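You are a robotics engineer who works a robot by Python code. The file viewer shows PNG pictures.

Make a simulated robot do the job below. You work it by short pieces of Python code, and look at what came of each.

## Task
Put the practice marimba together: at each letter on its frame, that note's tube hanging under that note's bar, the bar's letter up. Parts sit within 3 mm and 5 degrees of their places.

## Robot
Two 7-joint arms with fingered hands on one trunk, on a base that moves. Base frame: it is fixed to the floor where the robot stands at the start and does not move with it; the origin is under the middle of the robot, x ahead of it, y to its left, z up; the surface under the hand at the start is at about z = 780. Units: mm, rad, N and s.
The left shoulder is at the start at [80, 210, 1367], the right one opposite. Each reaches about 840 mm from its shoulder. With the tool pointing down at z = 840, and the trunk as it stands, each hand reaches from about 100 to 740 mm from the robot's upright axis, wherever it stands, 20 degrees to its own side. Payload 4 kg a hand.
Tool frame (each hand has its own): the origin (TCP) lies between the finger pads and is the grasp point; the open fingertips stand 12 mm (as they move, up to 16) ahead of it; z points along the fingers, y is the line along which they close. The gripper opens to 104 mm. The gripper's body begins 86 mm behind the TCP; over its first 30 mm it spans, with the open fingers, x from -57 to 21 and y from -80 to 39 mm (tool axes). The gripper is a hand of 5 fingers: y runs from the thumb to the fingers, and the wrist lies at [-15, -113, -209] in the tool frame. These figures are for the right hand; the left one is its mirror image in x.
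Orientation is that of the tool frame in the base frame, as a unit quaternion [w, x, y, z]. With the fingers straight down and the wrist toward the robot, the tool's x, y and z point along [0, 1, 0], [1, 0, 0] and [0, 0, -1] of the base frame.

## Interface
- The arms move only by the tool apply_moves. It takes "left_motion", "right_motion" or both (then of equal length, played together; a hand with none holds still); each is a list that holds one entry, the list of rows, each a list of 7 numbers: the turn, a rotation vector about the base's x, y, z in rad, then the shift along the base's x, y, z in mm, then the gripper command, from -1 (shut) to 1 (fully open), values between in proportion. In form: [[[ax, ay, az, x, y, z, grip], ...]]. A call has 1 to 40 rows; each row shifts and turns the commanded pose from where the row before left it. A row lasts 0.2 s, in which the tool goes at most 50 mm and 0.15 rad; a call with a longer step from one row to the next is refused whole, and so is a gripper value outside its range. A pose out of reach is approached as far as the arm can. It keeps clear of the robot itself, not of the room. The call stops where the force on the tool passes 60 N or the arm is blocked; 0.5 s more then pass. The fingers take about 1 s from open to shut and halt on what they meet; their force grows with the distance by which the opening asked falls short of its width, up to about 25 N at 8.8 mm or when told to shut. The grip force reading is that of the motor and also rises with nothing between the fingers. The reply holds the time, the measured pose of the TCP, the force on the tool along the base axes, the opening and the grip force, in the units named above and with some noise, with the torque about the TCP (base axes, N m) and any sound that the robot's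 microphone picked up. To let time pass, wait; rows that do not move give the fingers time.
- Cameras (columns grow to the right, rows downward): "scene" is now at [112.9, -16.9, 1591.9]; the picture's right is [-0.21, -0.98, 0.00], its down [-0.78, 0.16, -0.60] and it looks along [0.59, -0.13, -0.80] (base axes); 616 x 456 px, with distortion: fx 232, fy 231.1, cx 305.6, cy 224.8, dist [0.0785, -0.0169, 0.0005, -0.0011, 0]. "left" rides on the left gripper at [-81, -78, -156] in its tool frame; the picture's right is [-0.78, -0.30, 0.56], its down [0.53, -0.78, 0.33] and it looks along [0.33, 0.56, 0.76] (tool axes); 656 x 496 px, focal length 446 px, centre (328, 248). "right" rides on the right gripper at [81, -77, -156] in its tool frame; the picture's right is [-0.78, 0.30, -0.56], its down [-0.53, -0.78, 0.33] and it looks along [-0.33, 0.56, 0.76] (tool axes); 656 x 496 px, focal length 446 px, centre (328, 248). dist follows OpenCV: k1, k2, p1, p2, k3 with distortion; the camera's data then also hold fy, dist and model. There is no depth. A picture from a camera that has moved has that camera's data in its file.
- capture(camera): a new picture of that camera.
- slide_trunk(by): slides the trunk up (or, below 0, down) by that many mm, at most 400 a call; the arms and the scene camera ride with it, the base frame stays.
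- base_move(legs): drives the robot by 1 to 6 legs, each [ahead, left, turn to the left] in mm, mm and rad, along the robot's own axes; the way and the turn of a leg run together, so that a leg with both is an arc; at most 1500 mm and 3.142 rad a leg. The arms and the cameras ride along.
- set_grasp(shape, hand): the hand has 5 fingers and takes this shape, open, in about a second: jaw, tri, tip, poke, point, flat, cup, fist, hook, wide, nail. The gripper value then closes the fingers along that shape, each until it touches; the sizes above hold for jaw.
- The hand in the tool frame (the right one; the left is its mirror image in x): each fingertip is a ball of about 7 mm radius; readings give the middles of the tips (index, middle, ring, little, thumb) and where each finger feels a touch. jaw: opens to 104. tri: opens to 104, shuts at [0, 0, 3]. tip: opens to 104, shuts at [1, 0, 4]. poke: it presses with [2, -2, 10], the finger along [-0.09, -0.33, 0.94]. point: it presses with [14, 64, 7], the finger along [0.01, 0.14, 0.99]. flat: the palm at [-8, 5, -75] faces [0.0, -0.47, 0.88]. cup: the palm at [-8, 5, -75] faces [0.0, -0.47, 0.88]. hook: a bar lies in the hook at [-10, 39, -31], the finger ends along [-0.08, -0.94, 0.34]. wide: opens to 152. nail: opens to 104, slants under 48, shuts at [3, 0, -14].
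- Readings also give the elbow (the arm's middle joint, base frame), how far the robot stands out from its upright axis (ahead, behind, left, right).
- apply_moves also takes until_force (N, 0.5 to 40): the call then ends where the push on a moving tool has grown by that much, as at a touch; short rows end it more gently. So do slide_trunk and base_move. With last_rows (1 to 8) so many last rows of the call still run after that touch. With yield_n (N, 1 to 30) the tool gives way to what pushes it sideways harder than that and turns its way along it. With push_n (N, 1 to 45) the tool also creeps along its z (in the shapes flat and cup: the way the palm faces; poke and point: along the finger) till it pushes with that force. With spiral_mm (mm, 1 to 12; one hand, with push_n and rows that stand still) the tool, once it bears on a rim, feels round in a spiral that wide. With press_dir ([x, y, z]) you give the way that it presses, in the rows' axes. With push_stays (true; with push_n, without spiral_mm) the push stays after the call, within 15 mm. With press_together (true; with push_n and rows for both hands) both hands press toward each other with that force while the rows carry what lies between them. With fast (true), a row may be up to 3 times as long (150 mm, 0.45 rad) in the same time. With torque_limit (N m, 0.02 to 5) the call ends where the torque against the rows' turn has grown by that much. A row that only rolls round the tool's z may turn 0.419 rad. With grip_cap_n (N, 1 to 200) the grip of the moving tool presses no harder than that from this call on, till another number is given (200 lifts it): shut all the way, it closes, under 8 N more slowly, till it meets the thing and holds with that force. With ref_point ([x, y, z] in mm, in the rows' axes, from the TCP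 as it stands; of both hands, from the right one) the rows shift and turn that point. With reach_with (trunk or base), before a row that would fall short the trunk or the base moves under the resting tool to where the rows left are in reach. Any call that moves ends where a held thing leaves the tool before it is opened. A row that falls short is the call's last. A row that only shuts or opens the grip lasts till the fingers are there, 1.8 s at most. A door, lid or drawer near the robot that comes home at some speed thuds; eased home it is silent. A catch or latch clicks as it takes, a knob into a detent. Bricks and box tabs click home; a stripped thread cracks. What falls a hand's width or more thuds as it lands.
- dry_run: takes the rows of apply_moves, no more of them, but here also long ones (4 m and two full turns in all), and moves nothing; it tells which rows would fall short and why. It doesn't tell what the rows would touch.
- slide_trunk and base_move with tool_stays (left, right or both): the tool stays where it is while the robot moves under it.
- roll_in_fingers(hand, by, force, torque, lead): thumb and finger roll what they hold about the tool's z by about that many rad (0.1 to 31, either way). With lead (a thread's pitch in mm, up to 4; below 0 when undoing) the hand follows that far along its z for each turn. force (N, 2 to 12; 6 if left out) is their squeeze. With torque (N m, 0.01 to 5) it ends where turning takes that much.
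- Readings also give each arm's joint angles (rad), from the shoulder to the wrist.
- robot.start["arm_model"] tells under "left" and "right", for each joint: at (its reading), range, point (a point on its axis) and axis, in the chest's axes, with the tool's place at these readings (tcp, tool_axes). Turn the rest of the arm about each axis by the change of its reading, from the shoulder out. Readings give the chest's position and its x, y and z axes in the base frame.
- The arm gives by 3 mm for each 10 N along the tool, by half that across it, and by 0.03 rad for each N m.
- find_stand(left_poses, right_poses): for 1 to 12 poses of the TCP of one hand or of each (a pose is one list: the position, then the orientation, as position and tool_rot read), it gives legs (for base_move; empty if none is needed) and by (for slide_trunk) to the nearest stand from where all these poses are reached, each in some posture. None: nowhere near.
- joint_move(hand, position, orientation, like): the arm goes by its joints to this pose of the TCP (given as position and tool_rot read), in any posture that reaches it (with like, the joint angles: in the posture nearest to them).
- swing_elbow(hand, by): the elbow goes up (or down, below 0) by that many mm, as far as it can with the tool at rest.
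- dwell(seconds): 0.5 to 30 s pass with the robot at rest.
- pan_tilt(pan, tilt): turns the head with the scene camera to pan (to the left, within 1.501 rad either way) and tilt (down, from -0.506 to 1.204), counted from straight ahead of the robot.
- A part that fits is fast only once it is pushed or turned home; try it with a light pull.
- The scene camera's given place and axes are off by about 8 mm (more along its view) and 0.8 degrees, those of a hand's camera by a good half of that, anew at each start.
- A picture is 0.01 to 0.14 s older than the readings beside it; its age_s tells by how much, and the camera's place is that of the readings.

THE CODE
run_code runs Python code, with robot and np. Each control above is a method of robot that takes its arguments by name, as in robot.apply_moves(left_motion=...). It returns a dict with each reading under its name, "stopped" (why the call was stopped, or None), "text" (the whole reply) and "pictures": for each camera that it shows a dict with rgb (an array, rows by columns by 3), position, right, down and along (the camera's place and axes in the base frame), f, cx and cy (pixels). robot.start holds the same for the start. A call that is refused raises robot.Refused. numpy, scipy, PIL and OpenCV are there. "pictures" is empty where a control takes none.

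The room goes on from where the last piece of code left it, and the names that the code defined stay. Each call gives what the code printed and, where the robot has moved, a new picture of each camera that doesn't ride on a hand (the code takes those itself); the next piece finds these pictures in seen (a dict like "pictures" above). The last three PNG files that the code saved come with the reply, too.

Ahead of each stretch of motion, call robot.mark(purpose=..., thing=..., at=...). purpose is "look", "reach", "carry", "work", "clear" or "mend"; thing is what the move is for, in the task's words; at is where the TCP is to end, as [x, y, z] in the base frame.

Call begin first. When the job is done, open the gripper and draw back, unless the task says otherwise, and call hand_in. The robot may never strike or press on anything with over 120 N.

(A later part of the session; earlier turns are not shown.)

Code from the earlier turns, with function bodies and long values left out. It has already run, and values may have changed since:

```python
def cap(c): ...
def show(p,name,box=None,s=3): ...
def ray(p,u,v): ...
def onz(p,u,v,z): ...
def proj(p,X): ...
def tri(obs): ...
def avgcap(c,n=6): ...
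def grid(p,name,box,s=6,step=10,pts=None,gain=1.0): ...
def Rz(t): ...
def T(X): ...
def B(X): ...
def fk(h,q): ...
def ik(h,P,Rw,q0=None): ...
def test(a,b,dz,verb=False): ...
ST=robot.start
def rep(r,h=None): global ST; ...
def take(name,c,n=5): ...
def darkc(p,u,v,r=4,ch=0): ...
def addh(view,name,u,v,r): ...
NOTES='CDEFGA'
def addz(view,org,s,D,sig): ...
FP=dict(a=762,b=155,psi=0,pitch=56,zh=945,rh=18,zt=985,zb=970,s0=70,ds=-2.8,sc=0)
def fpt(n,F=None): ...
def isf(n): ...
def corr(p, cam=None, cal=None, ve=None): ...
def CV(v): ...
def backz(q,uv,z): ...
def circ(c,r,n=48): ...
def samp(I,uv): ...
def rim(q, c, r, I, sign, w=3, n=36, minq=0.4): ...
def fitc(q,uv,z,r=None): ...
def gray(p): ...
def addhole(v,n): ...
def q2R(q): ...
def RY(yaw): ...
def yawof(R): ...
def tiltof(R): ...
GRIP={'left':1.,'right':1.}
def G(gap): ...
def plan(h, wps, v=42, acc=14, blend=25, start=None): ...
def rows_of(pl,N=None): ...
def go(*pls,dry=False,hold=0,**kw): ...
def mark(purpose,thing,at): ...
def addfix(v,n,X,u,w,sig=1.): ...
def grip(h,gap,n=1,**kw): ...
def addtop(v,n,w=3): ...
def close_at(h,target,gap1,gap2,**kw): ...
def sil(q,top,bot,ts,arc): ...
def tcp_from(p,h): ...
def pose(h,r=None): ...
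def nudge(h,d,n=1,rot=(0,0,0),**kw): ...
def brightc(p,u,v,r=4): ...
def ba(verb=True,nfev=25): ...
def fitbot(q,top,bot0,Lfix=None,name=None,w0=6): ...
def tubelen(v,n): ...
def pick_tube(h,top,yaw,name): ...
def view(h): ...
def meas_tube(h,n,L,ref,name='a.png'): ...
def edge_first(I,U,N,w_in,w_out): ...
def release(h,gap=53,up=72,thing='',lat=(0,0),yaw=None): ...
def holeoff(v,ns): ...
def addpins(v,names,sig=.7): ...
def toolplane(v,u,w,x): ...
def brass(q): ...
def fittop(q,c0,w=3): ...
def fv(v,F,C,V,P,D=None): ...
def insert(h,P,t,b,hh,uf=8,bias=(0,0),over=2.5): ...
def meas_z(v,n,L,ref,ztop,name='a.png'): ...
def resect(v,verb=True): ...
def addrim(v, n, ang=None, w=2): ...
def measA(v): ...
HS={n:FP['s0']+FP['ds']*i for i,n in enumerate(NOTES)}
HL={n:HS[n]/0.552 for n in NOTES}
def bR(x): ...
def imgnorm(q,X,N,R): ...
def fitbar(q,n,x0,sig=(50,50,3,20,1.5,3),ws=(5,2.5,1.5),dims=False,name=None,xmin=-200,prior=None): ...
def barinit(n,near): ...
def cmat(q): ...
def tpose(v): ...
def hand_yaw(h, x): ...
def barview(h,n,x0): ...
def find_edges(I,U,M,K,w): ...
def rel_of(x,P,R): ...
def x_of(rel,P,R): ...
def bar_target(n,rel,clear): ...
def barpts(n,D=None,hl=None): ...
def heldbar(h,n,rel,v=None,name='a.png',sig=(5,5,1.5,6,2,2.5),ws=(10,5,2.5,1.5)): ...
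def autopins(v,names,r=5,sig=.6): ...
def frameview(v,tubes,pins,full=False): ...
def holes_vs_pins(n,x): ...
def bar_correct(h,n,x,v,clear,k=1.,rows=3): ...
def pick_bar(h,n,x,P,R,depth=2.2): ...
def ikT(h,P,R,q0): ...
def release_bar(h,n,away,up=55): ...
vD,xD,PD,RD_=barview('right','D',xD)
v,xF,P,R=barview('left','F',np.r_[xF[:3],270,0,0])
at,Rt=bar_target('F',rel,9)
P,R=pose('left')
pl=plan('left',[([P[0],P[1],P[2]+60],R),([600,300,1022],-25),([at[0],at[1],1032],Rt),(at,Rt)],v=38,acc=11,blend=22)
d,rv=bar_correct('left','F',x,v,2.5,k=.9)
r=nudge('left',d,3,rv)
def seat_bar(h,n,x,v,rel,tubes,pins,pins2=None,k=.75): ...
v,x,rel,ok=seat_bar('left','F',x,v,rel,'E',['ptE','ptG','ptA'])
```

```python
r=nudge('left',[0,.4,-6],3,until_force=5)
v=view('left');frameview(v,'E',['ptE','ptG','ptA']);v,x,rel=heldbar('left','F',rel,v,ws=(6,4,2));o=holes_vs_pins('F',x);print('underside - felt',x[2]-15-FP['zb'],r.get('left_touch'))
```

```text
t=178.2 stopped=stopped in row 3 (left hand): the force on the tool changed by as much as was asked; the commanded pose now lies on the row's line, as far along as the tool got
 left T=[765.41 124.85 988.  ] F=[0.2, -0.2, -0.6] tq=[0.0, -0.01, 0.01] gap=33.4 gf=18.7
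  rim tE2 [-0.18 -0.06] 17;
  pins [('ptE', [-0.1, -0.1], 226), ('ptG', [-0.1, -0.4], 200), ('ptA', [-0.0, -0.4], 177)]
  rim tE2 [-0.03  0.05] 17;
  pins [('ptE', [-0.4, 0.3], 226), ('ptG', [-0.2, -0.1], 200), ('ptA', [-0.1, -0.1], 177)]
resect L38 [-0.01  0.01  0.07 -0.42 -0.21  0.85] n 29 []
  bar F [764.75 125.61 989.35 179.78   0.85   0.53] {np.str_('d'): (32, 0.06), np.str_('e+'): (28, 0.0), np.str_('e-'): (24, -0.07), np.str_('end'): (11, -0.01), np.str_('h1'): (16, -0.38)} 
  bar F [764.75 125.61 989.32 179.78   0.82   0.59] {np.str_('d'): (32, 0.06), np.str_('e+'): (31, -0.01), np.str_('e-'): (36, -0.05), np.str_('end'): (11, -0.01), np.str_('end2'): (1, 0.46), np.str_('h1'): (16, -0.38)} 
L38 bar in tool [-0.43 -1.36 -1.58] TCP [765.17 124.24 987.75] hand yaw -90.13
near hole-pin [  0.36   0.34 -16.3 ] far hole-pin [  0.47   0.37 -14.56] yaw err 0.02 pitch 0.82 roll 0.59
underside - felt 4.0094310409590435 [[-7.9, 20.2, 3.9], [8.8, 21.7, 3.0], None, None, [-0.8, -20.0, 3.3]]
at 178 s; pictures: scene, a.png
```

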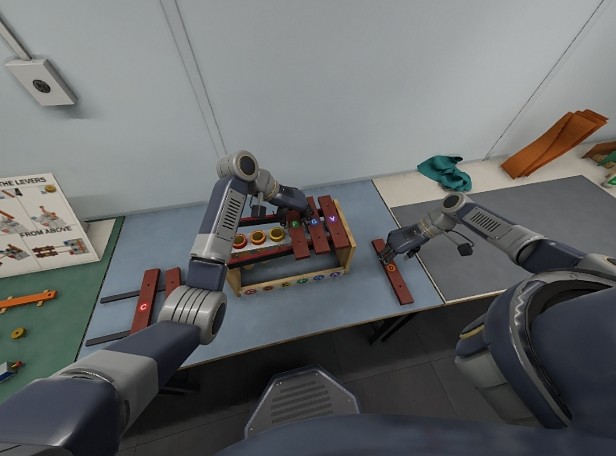

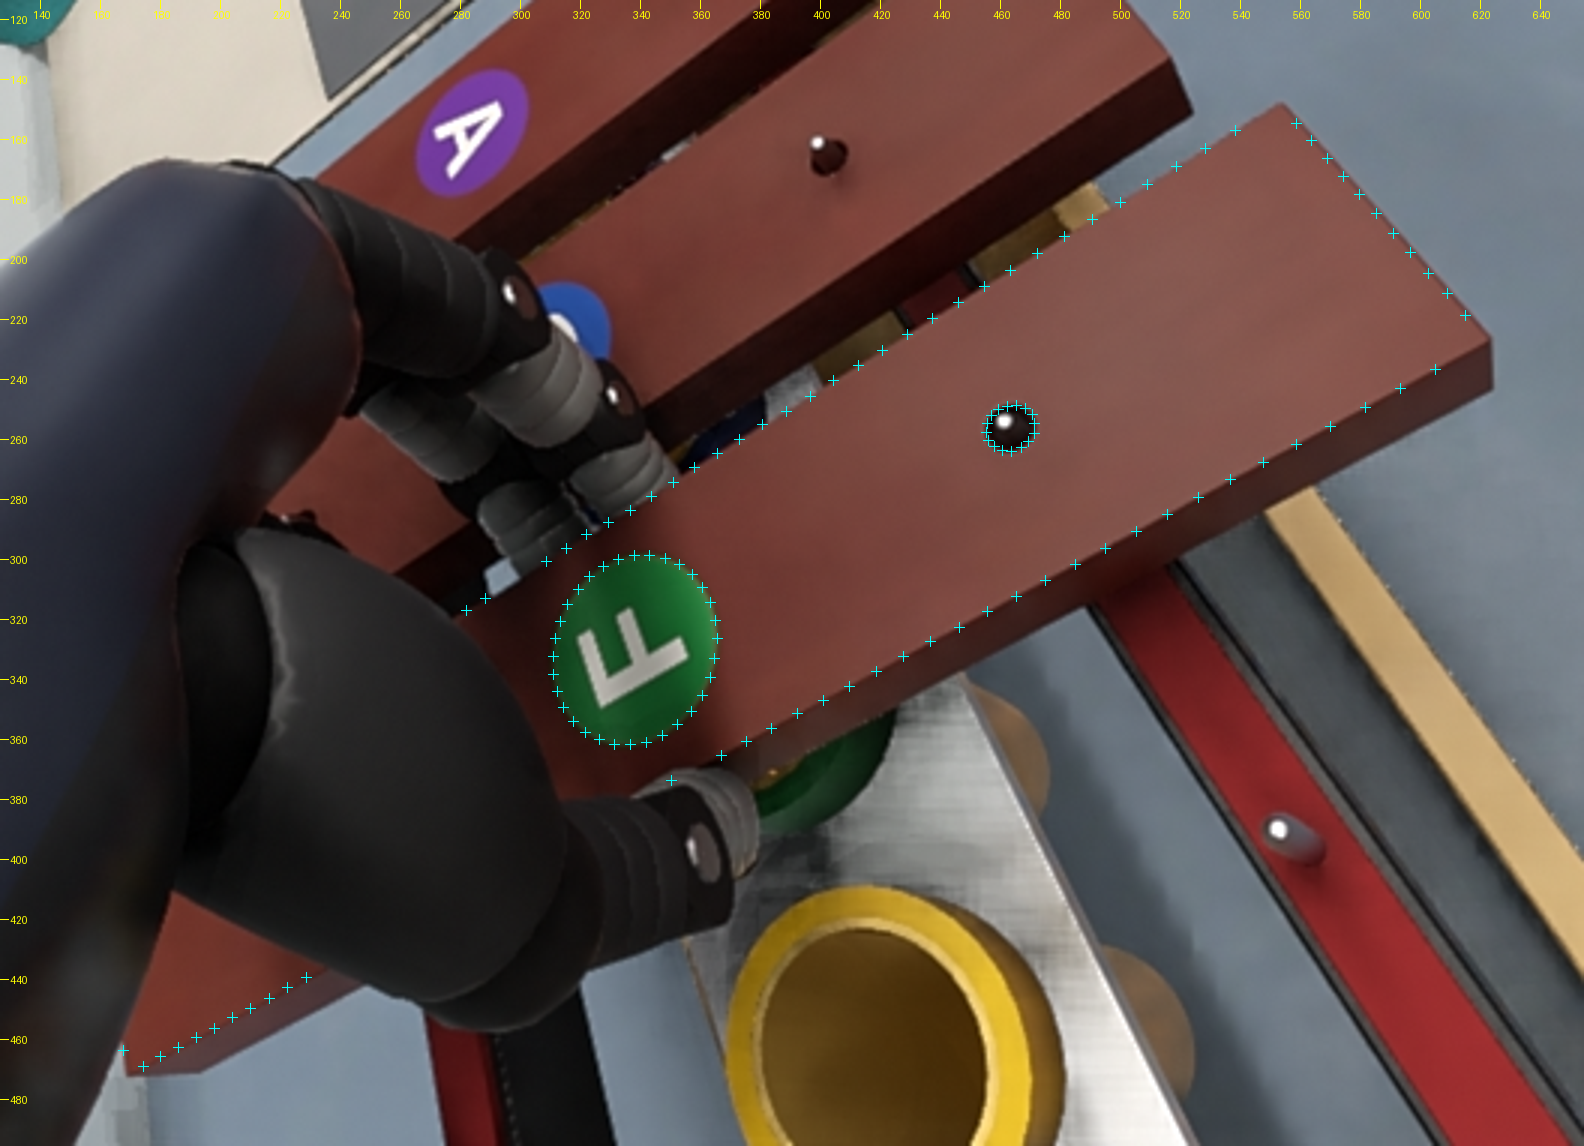

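```python
def release_bar(h,n,away,up=55):
    P,R=pose(h);mark('clear',n+' bar',P+[0,away*1.8,up])
    def row(d,g): return [0,0,0,*map(float,B(np.array(d,float))),G(g)]
    rows=[row([0,away*.6,.5],37),row([0,0,0],40.5),row([0,away*1.2,1],44),row([0,0,3],44),row([0,0,8],45)]
    rest=up-12.5;rows+=[row([0,0,rest*k],g) for k,g in((.35,49),(.42,53),(.23,56))]
    r=robot.apply_moves(**{h+'_motion':[rows]});GRIP[h]=G(56);rep(r,h);print([l for l in r['text'].split('\n') if 'sound' in l]);return r
def seated(v,n,name=None):
    x0=np.r_[fpt('h'+n)[:2],FP['zb']+14.3,180+np.degrees(FP['psi']),0,0]
    x=fitbar(CV(v),n,x0,sig=(5,5,4,4,3,3),ws=(6,3,1.5),name=name);print(n,'centre off',x[:2]-x0[:2],'underside - felt %.2f'%(x[2]-15-FP['zb']),'yaw %.2f pitch %.2f roll %.2f'%(x[3]-x0[3],x[4],x[5]));return x
r=release_bar('left','F',+1,up=52)
v=view('left');frameview(v,'E',['ptE','ptF','ptG','ptA'])
q=CV(v);grid(q,'b.png',(0,0,656,496),2,20,gain=1.2,pts=proj(q,[fpt(k+n) for k in('pt','qt') for n in NOTES]))
for n in 'FGA': seated(v,n)
xE=barinit('E',2);yw=hand_yaw('left',xE);print(xE,yw)
pl=plan('left',[([712,470,1028],yw,G(56)),(xE[:3]+[0,0,50],yw,G(56))],v=42,acc=13,blend=35)
pl2=plan('left',[([712,470,1028],yw),(xE[:3]+[0,0,50],yw),(xE[:3]+[0,0,-4],yw),(xE[:3]+[0,0,50],yw),([705,480,1030],yw),([764,181,1035],-90),([764,181,980],-90)],v=48,acc=25,blend=10)
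print(pl2['N']);r=go(pl2,dry=True)
```

```text
t=180.5 stopped=None
 left T=[ 766.73  125.6  1039.7 ] F=[1.2, -0.5, -0.3] tq=[-0.04, -0.02, 0.0] gap=55.8 gf=0.1
[]
  rim tE2 [ 0.87 -1.1 ] 33;
  pins [('ptE', [-3.8, -1.2], 215), ('ptF', [-3.3, -0.8], 206), ('ptG', [-2.6, -0.6], 204), ('ptA', [-2.1, -0.4], 180)]
  rim tE2 [-0.02 -0.  ] 33;
  pins [('ptE', [-0.4, 0.1], 215), ('ptF', [-0.4, 0.1], 206), ('ptG', [-0.2, -0.1], 204), ('ptA', [-0.1, -0.1], 180)]
resect L39 [ 0.92  0.14 -1.01 -0.68  0.49  0.66] n 31 []
  bar F [764.71 126.02 984.3  179.62  -0.11  -0.  ] {np.str_('d'): (32, -0.01), np.str_('e+'): (39, -0.05), np.str_('e-'): (31, 0.0), np.str_('end'): (11, 0.03), np.str_('end2'): (2, 0.01), np.str_('h1'): (13, -0.46)} 
F centre off [0.15 0.92] underside - felt -1.01 yaw -0.14 pitch -0.11 roll -0.00
  bar G [764.93  67.84 983.66 179.77   0.07   0.65] {np.str_('d'): (26, 0.06), np.str_('e+'): (36, 0.04), np.str_('e-'): (41, -0.06), np.str_('end'): (6, 0.05), np.str_('h1'): (13, -0.24), np.str_('h2'): (12, -0.16)} 
G centre off [ 0.6  -1.32] underside - felt -1.65 yaw 0.01 pitch 0.07 roll 0.65
  bar A [763.37  12.15 984.02 179.3   -0.47   0.16] {np.str_('d'): (32, -0.02), np.str_('e+'): (31, 0.12), np.str_('e-'): (35, -0.12), np.str_('end'): (11, -0.15), np.str_('end2'): (4, 0.26), np.str_('h1'): (13, -0.08)} 
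A centre off [-0.72 -1.08] underside - felt -1.29 yaw -0.47 pitch -0.47 roll 0.16
[ 695.29  521.37  805.17 -171.67    0.      0.  ] -81.67148375629614
26
every row is in reach
left fingertips at the last pose, as now bent (base frame): [[754.0, -146.0, 977.0], [771.0, -153.0, 977.0], [801.0, -120.0, 1038.0], [812.0, -123.0, 1043.0], [789.0, -84.0, 978.0]]
at 180 s; pictures: scene, b.png
```

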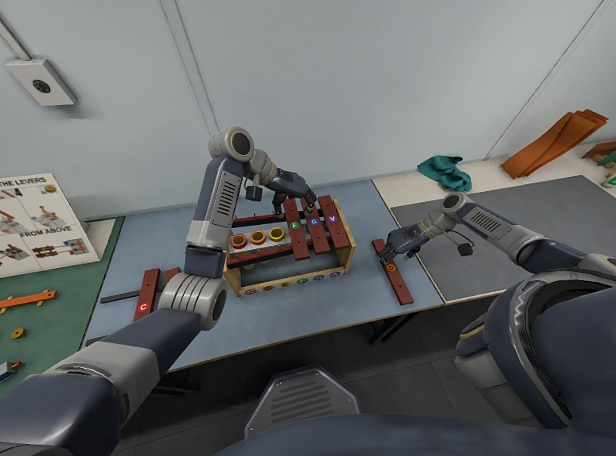

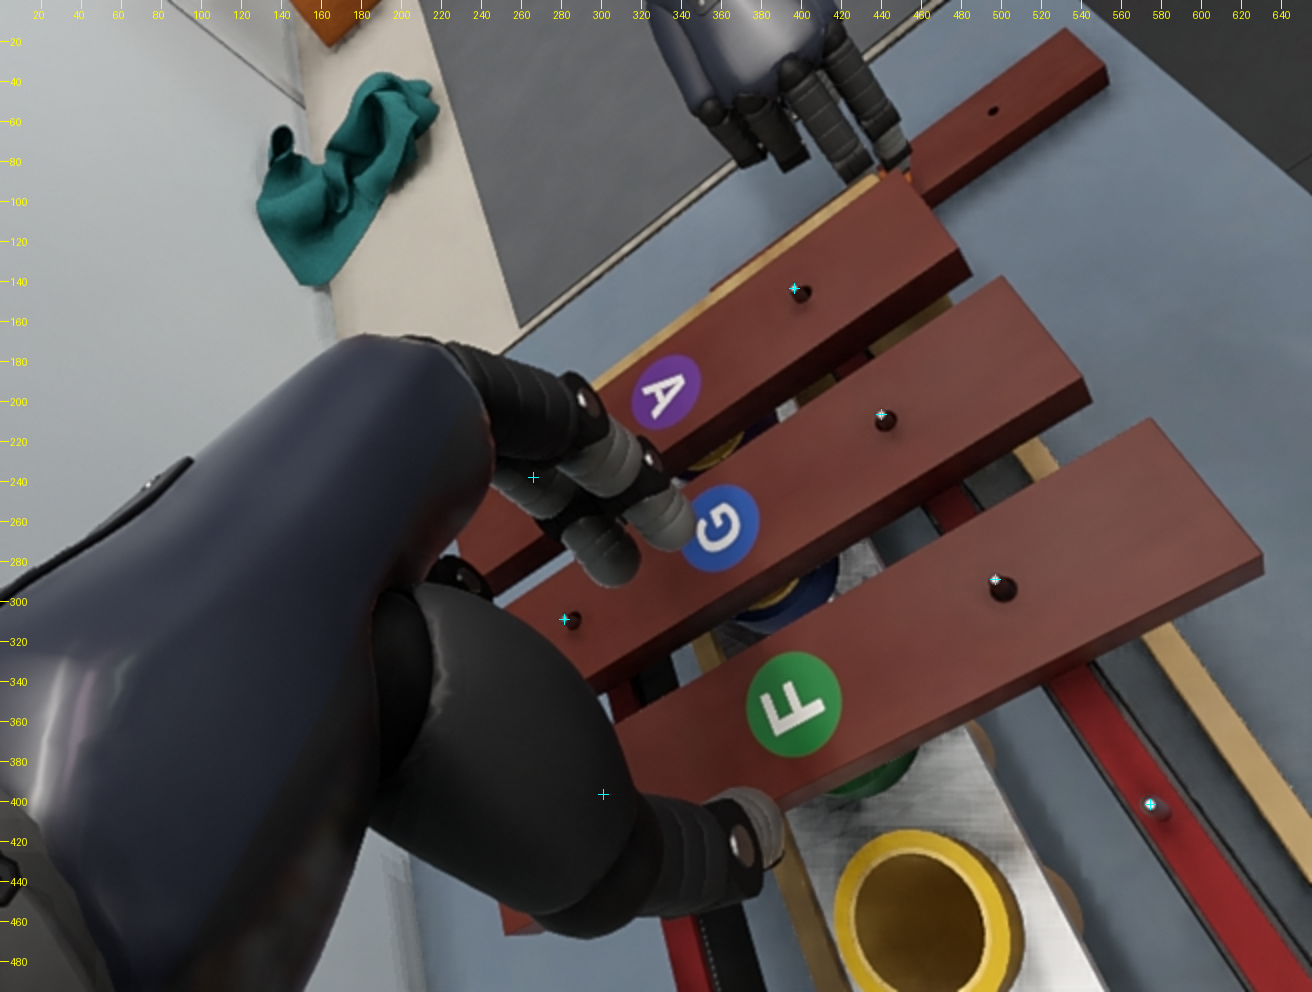

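```python
mark('reach','E bar',xE[:3]+[0,0,-2])
r=go(pl);xE[3]%=360
v,xE,P,R=barview('left','E',xE)
assert abs(xE[2]-805.3)<2.5
xE[4:]=0
v,x,rel=pick_bar('left','E',xE,P,R,depth=1.3)
assert ST['left_grasp_force']>10
at,Rt=bar_target('E',rel,9);P,R=pose('left');mark('carry','E bar',at-[0,0,24])
pl=plan('left',[([P[0],P[1],P[2]+60],R),([705,475,1028],-85),([at[0],at[1],1032],Rt),(at,Rt)],v=38,acc=11,blend=22)
r=go(pl,dry=True)
if 'every row is in reach' in r['text']:
    r=go(pl,hold=1);v=view('left');frameview(v,'DE',['ptD','ptF','ptG','ptA'])
    v,x,rel=heldbar('left','E',rel,v);o=holes_vs_pins('E',x)
```

```text
t=184.6 stopped=None
 left T=[694.89 522.57 852.8 ] F=[-0.1, 0.8, -0.2] tq=[0.01, 0.01, 0.03] gap=55.9 gf=0.0
   left yaw -81.64 tilt [-0.12, 0.07] q [1.08, 0.62, -0.883, 1.15, 1.108, -1.66, -1.682]
   ["left joints allow a turn about the tool's z of: [1.745, -3.491]"]
  bar E [698.18 522.25 805.26 188.33   0.01   0.22] {np.str_('d'): (32, 0.08), np.str_('e+'): (34, 0.05), np.str_('e-'): (31, -0.11), np.str_('end'): (11, 0.09), np.str_('h1'): (16, -0.13)} 
L40 bar in tool [ 2.28  0.57 48.67] yaw diff -0.02 TCP [695.89 522.59 853.93]
t=187.3 stopped=None
 left T=[696.96 524.92 805.7 ] F=[-0.3, 0.6, 0.0] tq=[0.02, 0.02, 0.02] gap=32.9 gf=21.9
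[[-7.5, 25.0, 4.1], [8.9, 24.8, 4.4], [24.1, -7.4, -62.5], [36.3, -7.0, -67.4], [-0.4, -23.0, 2.5]] [[-8.4, 20.7, 3.8], [8.1, 21.5, 4.3], None, None, [-0.3, -18.8, 2.8]]
  bar E [696.9  522.24 803.77 189.34   0.62   1.05] {np.str_('d'): (23, 0.09), np.str_('e+'): (27, 0.06), np.str_('e-'): (26, -0.06), np.str_('end'): (9, 0.09), np.str_('h1'): (16, -0.13)} 
  bar E [696.93 522.2  803.74 189.28   0.54   0.97] {np.str_('d'): (24, 0.08), np.str_('e+'): (28, 0.05), np.str_('e-'): (38, -0.04), np.str_('end'): (9, 0.1), np.str_('end2'): (2, -0.01), np.str_('h1'): (16, -0.13)} 
L41 bar in tool [-1.09  0.24  1.14] TCP [697.97 522.6  804.87] hand yaw -81.77
every row is in reach
left fingertips at the last pose, as now bent (base frame): [[760.0, -139.0, 1011.0], [775.0, -145.0, 1011.0], [802.0, -123.0, 1077.0], [813.0, -127.0, 1082.0], [786.0, -97.0, 1013.0]]
t=191.7 stopped=None
 left T=[ 764.81  183.98 1017.7 ] F=[0.0, 0.2, -1.8] tq=[0.0, 0.0, -0.01] gap=33.3 gf=18.5
   left yaw -91.17 tilt [1.04, 0.33] q [0.271, 1.035, -0.997, 1.239, 1.328, -1.438, -0.84]
   ["left joints allow a turn about the tool's z of: [1.396, -2.269]"]
  rim tD2 [ 1.14 -1.29] 34;  rim tE2 [ 1.01 -1.33] 16;
  pins [('ptD', [-4.2, -1.2], 218), ('ptF', [-3.1, -0.9], 198), ('ptG', [-2.7, -0.9], 181), ('ptA', [-2.1, -0.8], 170)]
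  rim tD2 [ 0.03 -0.07] 33;  rim tE2 [-0.03  0.03] 16;
  pins [('ptD', [-0.5, -0.0], 218), ('ptF', [-0.2, 0.1], 198), ('ptG', [-0.3, -0.0], 181), ('ptA', [-0.0, -0.0], 170)]
resect L42 [ 1.29  0.38 -0.59 -0.76  0.43 -0.02] n 47 []
  bar E [ 763.64  183.59 1015.23  178.76    0.24   -0.24] {np.str_('d'): (32, 0.08), np.str_('e+'): (28, -0.04), np.str_('e-'): (27, -0.1), np.str_('end'): (11, 0.14), np.str_('h1'): (13, -0.21)} 
  bar E [ 763.77  183.47 1014.97  178.58   -0.18   -0.34] {np.str_('d'): (32, -0.0), np.str_('e+'): (29, 0.0), np.str_('e-'): (37, -0.07), np.str_('end'): (11, 0.18), np.str_('end2'): (2, 0.16), np.str_('h1'): (11, 0.04)} 
L42 bar in tool [-0.95  0.08  1.62] TCP [ 764.73  183.5  1016.58] hand yaw -91.16
near hole-pin [-1.07  3.84 10.42] far hole-pin [-1.04  1.2  10.03] yaw err -1.19 pitch -0.18 roll -0.34
at 192 s; pictures: scene, a.png
```

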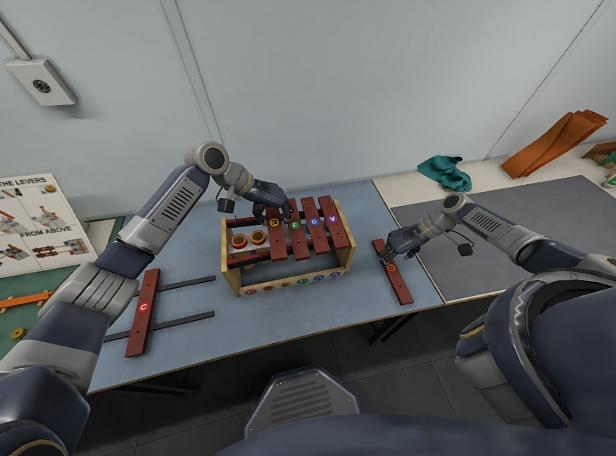

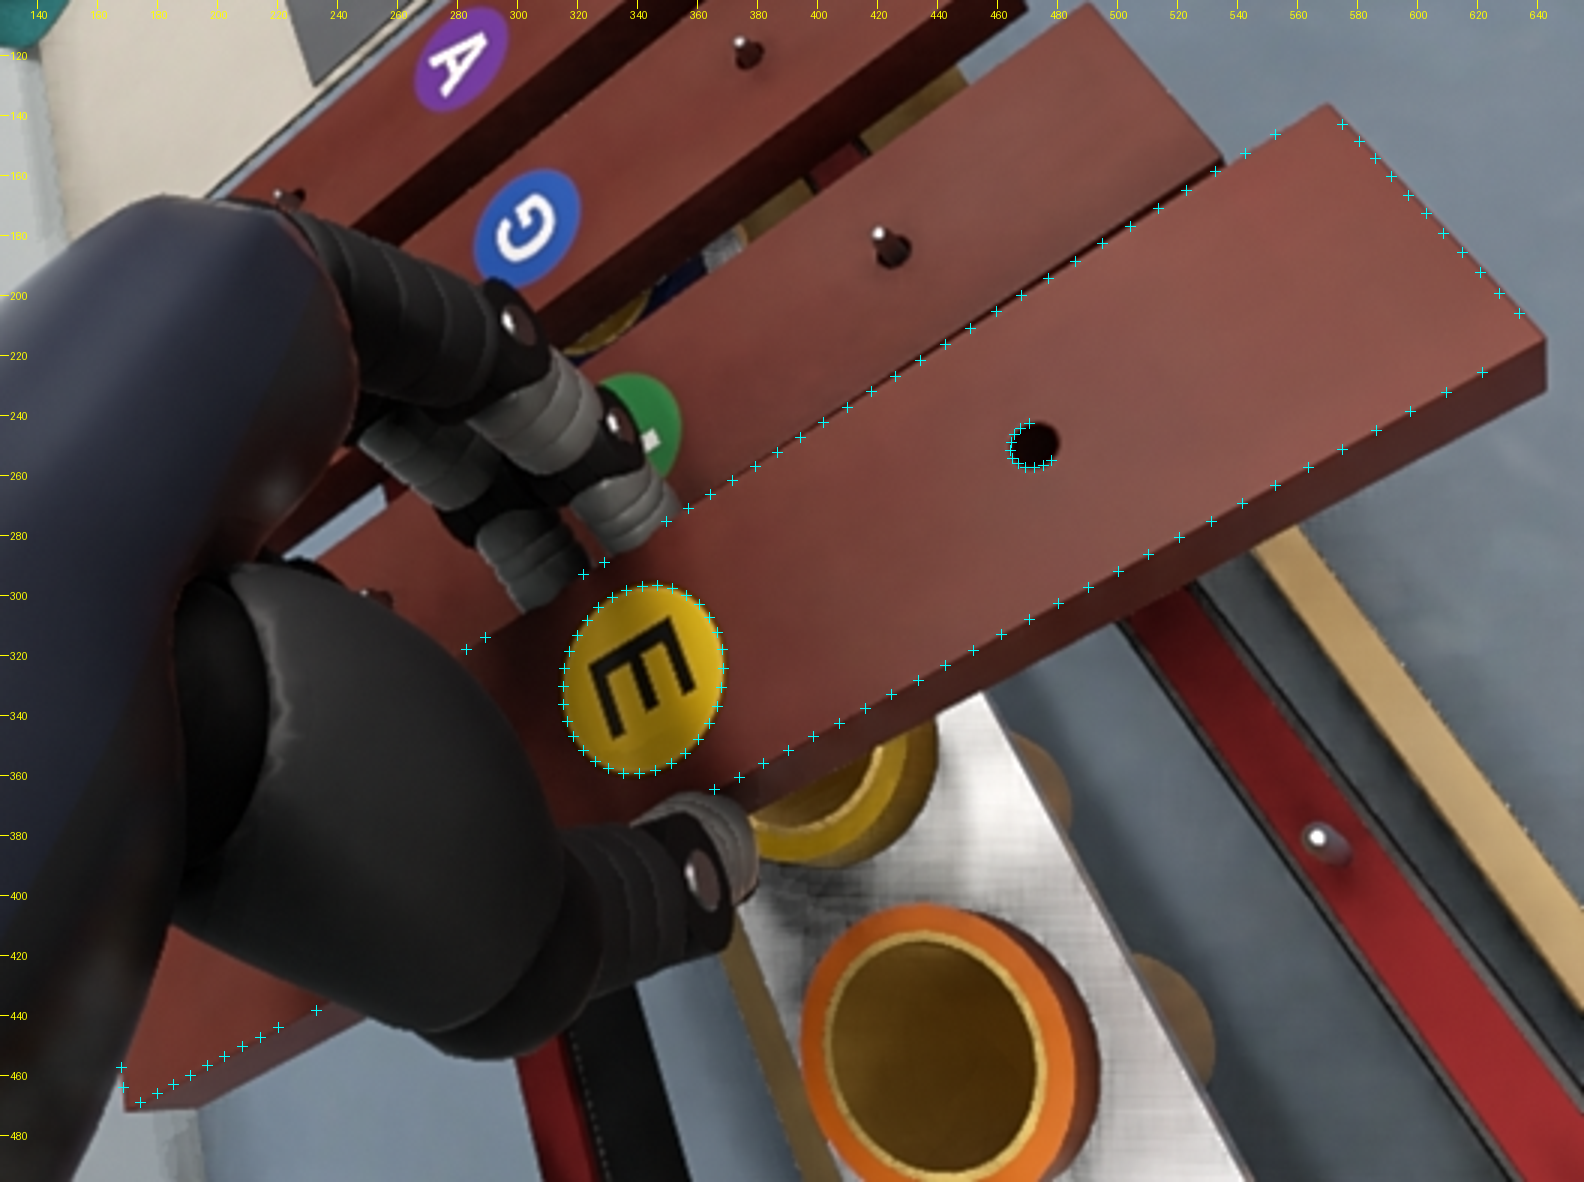

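```python
for vv,n,xx in(('L40','E',xE),('L11','E',np.r_[695.29,521.37,805.2,188.33,0,0]),('R33','D',np.r_[xD[:2],794.9,xD[3],0,0]),('L11','C',barinit('C',2))):
    fitbar(CV(vv),n,np.r_[xx[:2],805.2 if n!='D' else 794.9,xx[3],0,0],sig=(50,50,.8,20,.05,.05),dims=True)
print(HL,HS)
x1=fitbar(CV(v),'E',x,sig=(5,5,3,6,2,2.5),ws=(3,2),xmin=-25);holes_vs_pins('E',x1)
```

```text
bar E [698.09 522.3  805.43 188.33  -0.01  -0.  ] {np.str_('d'): (32, -0.01), np.str_('e+'): (39, 0.08), np.str_('e-'): (35, -0.05), np.str_('end'): (11, -0.02), np.str_('end2'): (5, 0.1), np.str_('h1'): (16, -0.0)} ({'w': np.float64(19.834603268073085), 'rh': np.float64(3.065492974868591), 'rd': np.float64(13.607824686641612), 'th': 15.0}, np.float64(114.51521111976048))
  bar E [696.16 521.11 803.94 188.3   -0.02  -0.  ] {np.str_('d'): (32, -0.05), np.str_('e+'): (33, 0.1), np.str_('e-'): (44, -0.05), np.str_('end2'): (11, 0.08), np.str_('h2'): (12, 0.0)} ({'w': np.float64(19.949810874096052), 'rh': np.float64(2.7944461153057265), 'rd': np.float64(13.756795166293136), 'th': 15.0}, np.float64(115.26434399958265))
  bar D [ 654.19 -182.54  794.46  179.05   -0.01    0.  ] {np.str_('d'): (32, -0.05), np.str_('e+'): (34, -0.09), np.str_('e-'): (46, 0.09), np.str_('end'): (9, -0.0), np.str_('end2'): (2, 0.13), np.str_('h1'): (16, -0.01)} ({'w': np.float64(19.769352521599515), 'rh': np.float64(2.9008416324789605), 'rd': np.float64(13.638211018155827), 'th': 15.0}, np.float64(120.30272387628207))
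  bar C [696.19 600.89 805.24 179.78  -0.04  -0.  ] {np.str_('d'): (32, -0.0), np.str_('e+'): (62, 0.01), np.str_('e-'): (61, -0.0), np.str_('end'): (11, 0.01), np.str_('end2'): (11, 0.18), np.str_('h1'): (16, -0.12), np.str_('h2'): (12, 0.18)} ({'w': np.float64(19.923138021829274), 'rh': np.float64(2.885011570231179), 'rd': np.float64(13.662478748807121), 'th': 15.0}, np.float64(126.30146898722619))
{'C': 126.3, 'D': np.float64(120.82125780294564), 'E': np.float64(115.26434399958265), 'F': 108.9, 'G': np.float64(104.1505163928567), 'A': 98.3} {'C': np.float64(69.76075072668236), 'D': np.float64(66.693334307226), 'E': np.float64(63.62591788776963), 'F': np.float64(60.55850146831327), 'G': np.float64(57.4910850488569), 'A': np.float64(54.42366862940054)}
  bar E [ 763.65  183.59 1015.22  178.76    0.22   -0.25] {np.str_('d'): (32, 0.07), np.str_('e+'): (28, 0.03), np.str_('e-'): (27, -0.1), np.str_('end'): (11, 0.14), np.str_('h1'): (13, -0.22)} 
near hole-pin [-1.1   3.73 10.22] far hole-pin [-1.06  1.49 10.72] yaw err -1.01 pitch 0.22 roll -0.25
at 192 s; pictures: none, as the robot has not moved
```

```python
HL.update(E=114.6,D=120.3)
v,x,rel=heldbar('left','E',rel,v,ws=(4,2),name=None);o=holes_vs_pins('E',x)
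d,rv=bar_correct('left','E',x,v,2.8,k=.8)
r=nudge('left',d,3,rv)
v=view('left');frameview(v,'D',['ptD','ptF','ptG','ptA'])
v,x,rel=heldbar('left','E',rel,v,ws=(4,2));o=holes_vs_pins('E',x)
```

```text
bar E [ 763.41  183.85 1015.84  178.51   -0.35   -1.15] {np.str_('d'): (32, 0.08), np.str_('e+'): (29, 0.02), np.str_('e-'): (27, -0.06), np.str_('end'): (11, 0.11), np.str_('h1'): (16, -0.18)} 
  bar E [ 763.41  183.85 1015.84  178.51   -0.35   -1.14] {np.str_('d'): (32, 0.07), np.str_('e+'): (31, 0.01), np.str_('e-'): (36, -0.04), np.str_('end'): (11, 0.1), np.str_('end2'): (2, -0.0), np.str_('h1'): (16, -0.18)} 
L42 bar in tool [-1.32 -0.31  0.76] TCP [ 764.73  183.5  1016.58] hand yaw -91.16
near hole-pin [-1.47  4.51 11.48] far hole-pin [-1.44  1.72 10.7 ] yaw err -1.26 pitch -0.35 roll -1.14
correct [ 1.12 -2.32 -8.28] [-0.69 -0.27  1.26]
t=192.6 stopped=None
 left T=[ 767.48  180.31 1007.  ] F=[-0.7, -0.1, -2.1] tq=[-0.02, -0.01, -0.01] gap=33.3 gf=18.7
  rim tD2 [ 1.13 -0.95] 23;
  pins [('ptD', [-4.0, -1.0], 214), ('ptF', [-3.4, -0.4], 195), ('ptG', [-2.8, -0.1], 179), ('ptA', [-2.8, 0.3], 159)]
  rim tD2 [ 0.02 -0.06] 23;
  pins [('ptD', [-0.3, 0.1], 215), ('ptF', [-0.3, 0.0], 195), ('ptG', [-0.0, 0.1], 179), ('ptA', [-0.3, 0.4], 159)]
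resect L43 [ 1.18  0.29 -0.53  0.26  1.07  0.85] n 37 []
  bar E [ 764.6   179.23 1006.33  179.51   -0.17   -0.82] {np.str_('d'): (32, 0.09), np.str_('e+'): (28, 0.02), np.str_('e-'): (27, -0.08), np.str_('end'): (11, 0.03), np.str_('h1'): (16, -0.24)} 
  bar E [ 764.61  179.23 1006.3   179.51   -0.21   -0.82] {np.str_('d'): (32, 0.06), np.str_('e+'): (30, 0.02), np.str_('e-'): (37, -0.06), np.str_('end'): (11, 0.03), np.str_('end2'): (2, 0.04), np.str_('h1'): (16, -0.24)} 
L43 bar in tool [-1.32 -0.32  0.76] TCP [ 765.93  178.9  1007.05] hand yaw -90.14
near hole-pin [-0.26 -1.31  1.78] far hole-pin [-0.19 -1.87  1.32] yaw err -0.25 pitch -0.21 roll -0.82
at 193 s; pictures: scene, a.png
```

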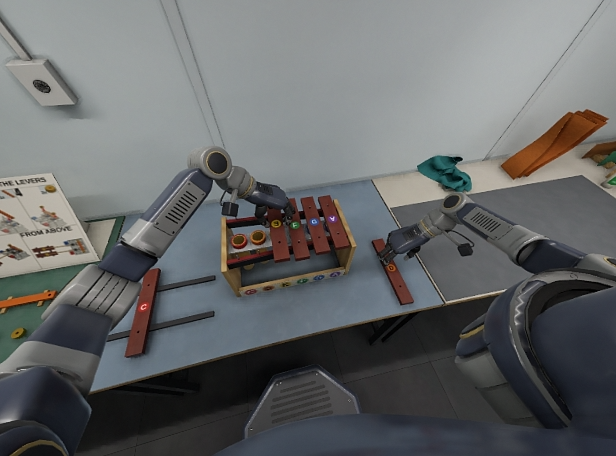

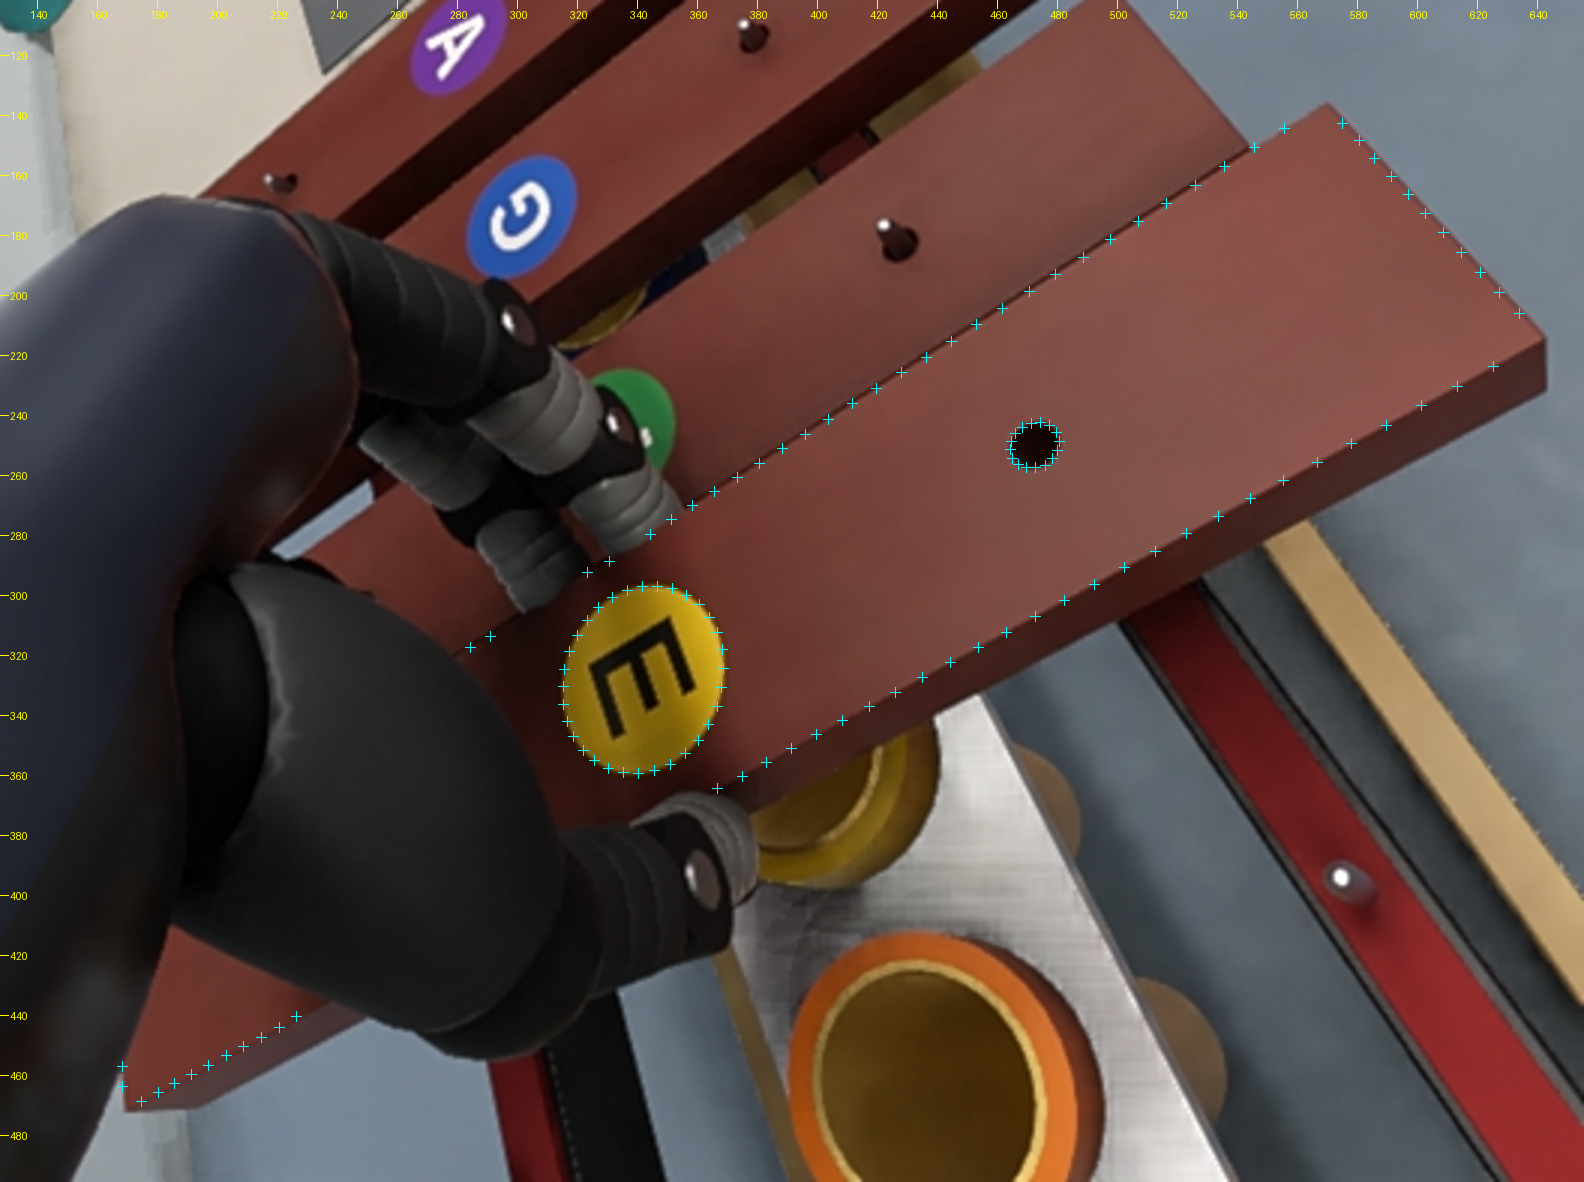

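```python
r=nudge('left',[.15,.95,-.4],1,[0,0,np.radians(.25)])
v=view('left');frameview(v,'D',['ptD','ptF','ptG','ptA'])
v,x,rel=heldbar('left','E',rel,v,ws=(4,2),name=None);o=holes_vs_pins('E',x)
```

```text
t=193.1 stopped=None
 left T=[ 766.82  179.83 1008.  ] F=[-0.2, -0.6, -1.9] tq=[0.0, -0.03, 0.01] gap=33.3 gf=18.9
  rim tD2 [ 0.46 -1.13] 25;
  pins [('ptD', [-2.3, -2.4], 212), ('ptF', [-2.7, -2.8], 190), ('ptG', [-2.4, -2.5], 167), ('ptA', [-2.3, -2.3], 160)]
  rim tD2 [-0.02 -0.  ] 27;
  pins [('ptD', [-0.1, 0.2], 212), ('ptF', [-0.4, -0.2], 190), ('ptG', [-0.2, -0.0], 167), ('ptA', [-0.1, 0.1], 160)]
resect L44 [ 1.08  0.98  0.62 -0.59  0.7   1.13] n 28 []
  bar E [ 764.58  180.13 1006.39  180.01    0.39   -0.3 ] {np.str_('d'): (32, 0.09), np.str_('e+'): (29, -0.05), np.str_('e-'): (27, -0.03), np.str_('end'): (10, 0.08), np.str_('h1'): (16, -0.22)} 
  bar E [ 764.58  180.13 1006.4   180.01    0.41   -0.3 ] {np.str_('d'): (32, 0.1), np.str_('e+'): (29, -0.06), np.str_('e-'): (37, -0.03), np.str_('end'): (10, 0.09), np.str_('end2'): (2, -0.03), np.str_('h1'): (16, -0.22)} 
L44 bar in tool [-1.32 -0.29  0.76] TCP [ 765.9   179.84 1007.16] hand yaw -89.64
near hole-pin [-0.13 -1.1   1.19] far hole-pin [-0.07 -0.56  2.1 ] yaw err 0.24 pitch 0.41 roll -0.30
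at 193 s; pictures: scene
```

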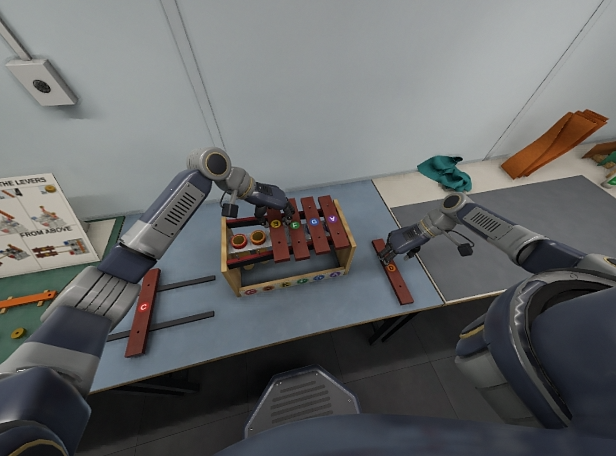

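```python
def seat_bar(h,n,x,v,rel,tubes,pins,pins2=None,k=.75,tcpmin=0):
    d,rv=bar_correct(h,n,x,v,-7.5,k=k)
    def row(dd,rr=(0,0,0)): return [*map(float,B(np.array(rr,float))),*map(float,B(np.array(dd,float))),GRIP[h]]
    rows=[row([d[0],d[1],-.8],rv*[0,0,1]),row([0,0,-1.7])]+[row([0,0,(d[2]+2.5)/3])]*3
    r=robot.apply_moves(**{h+'_motion':[rows]},until_force=4);rep(r,h)
    v=view(h);frameview(v,tubes,pins);v,x,rel=heldbar(h,n,rel,v,ws=(6,4,2));o=holes_vs_pins(n,x)
    if r['stopped'] or max(o['pt'][2],o['qt'][2])>-4.5: print('NOT ON');return v,x,rel,False
    dz=max(-(x[2]-15-FP['zb'])-2.0,tcpmin-tpose(v)[0][2]);off=(o['pt']+o['qt'])[:2]/2
    r=nudge(h,[-.4*off[0],-.4*off[1],dz],4,until_force=5)
    v=view(h);frameview(v,tubes,pins2 or pins);v,x,rel=heldbar(h,n,rel,v,ws=(6,4,2));o=holes_vs_pins(n,x);print('underside - felt',x[2]-15-FP['zb'],r.get(h+'_touch'))
    return v,x,rel,True
v,x,rel,ok=seat_bar('left','E',x,v,rel,'D',['ptD','ptF','ptG','ptA'],tcpmin=988.3)
```

```text
correct [ 0.14  0.65 -9.15] [-0.18  0.33 -0.25]
t=194.4 stopped=None
 left T=[764.29 180.74 997.9 ] F=[-0.3, -0.7, -1.0] tq=[-0.01, -0.04, -0.03] gap=33.3 gf=17.9
  rim tD2 [ 1.68 -0.46] 22;
  pins [('ptD', [-4.8, 1.0], 212), ('ptF', [-4.0, 1.5], 209), ('ptG', [-3.6, 1.7], 179), ('ptA', [-3.1, 1.4], 172)]
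  rim tD2 [-0.   -0.07] 20;
  pins [('ptD', [-0.7, 0.4], 224), ('ptF', [-0.6, 0.2], 209), ('ptG', [-0.3, 0.4], 179), ('ptA', [-0.1, 0.1], 172)]
resect L45 [ 1.42 -0.59 -0.8  -0.01  0.9   1.39] n 34 []
  bar E [764.2  180.51 997.2  180.09  -0.36  -0.17] {np.str_('d'): (32, 0.14), np.str_('e+'): (29, -0.05), np.str_('e-'): (27, -0.06), np.str_('end'): (11, 0.08), np.str_('h1'): (16, -0.22)} 
  bar E [764.19 180.52 997.21 180.11  -0.34  -0.15] {np.str_('d'): (32, 0.14), np.str_('e+'): (30, -0.06), np.str_('e-'): (37, -0.06), np.str_('end'): (11, 0.08), np.str_('end2'): (2, -0.08), np.str_('h1'): (16, -0.22)} 
L45 bar in tool [-0.65 -0.44  0.82] TCP [764.84 180.07 998.02] hand yaw -90.01
near hole-pin [-0.71 -0.86 -7.17] far hole-pin [-0.65 -0.1  -7.92] yaw err 0.34 pitch -0.34 roll -0.15
t=195.7 stopped=None
 left T=[765.64 181.4  989.1 ] F=[0.8, 0.2, 4.4] tq=[-0.12, 0.01, -0.03] gap=33.8 gf=19.9
  rim tD2 [0.41 0.17] 19;
  pins [('ptD', [-1.2, 1.8], 214), ('ptF', [-0.6, 1.1], 190), ('ptG', [-0.3, 1.2], 167), ('ptA', [-0.1, 0.8], 160)]
  rim tD2 [ 0.   -0.02] 18;
  pins [('ptD', [-0.2, 0.5], 214), ('ptF', [-0.2, -0.0], 190), ('ptG', [0.0, 0.2], 167), ('ptA', [0.1, -0.1], 160)]
resect L46 [ 0.2  -0.54 -0.28 -0.4  -0.15 -0.35] n 32 []
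  bar E [764.16 181.07 988.93 180.42  -0.57  -0.07] {np.str_('d'): (32, 0.1), np.str_('e+'): (30, -0.02), np.str_('e-'): (25, -0.08), np.str_('end'): (11, 0.01), np.str_('h1'): (16, -0.43)} 
  bar E [764.13 181.13 989.   180.51  -0.45   0.05] {np.str_('d'): (32, 0.13), np.str_('e+'): (30, 0.0), np.str_('e-'): (37, -0.06), np.str_('end'): (11, 0.01), np.str_('end2'): (2, -0.0), np.str_('h1'): (16, -0.4)} 
L46 bar in tool [-0.97 -0.56  0.56] TCP [765.1  180.58 989.56] hand yaw -89.94
near hole-pin [ -0.8   -0.74 -15.25] far hole-pin [ -0.74   0.91 -16.26] yaw err 0.74 pitch -0.45 roll 0.05
underside - felt 3.685468907921404 [[-8.8, 20.9, 4.5], [8.8, 24.7, 4.4], None, None, [0.2, -19.6, 3.1]]
at 196 s; pictures: scene, a.png
```

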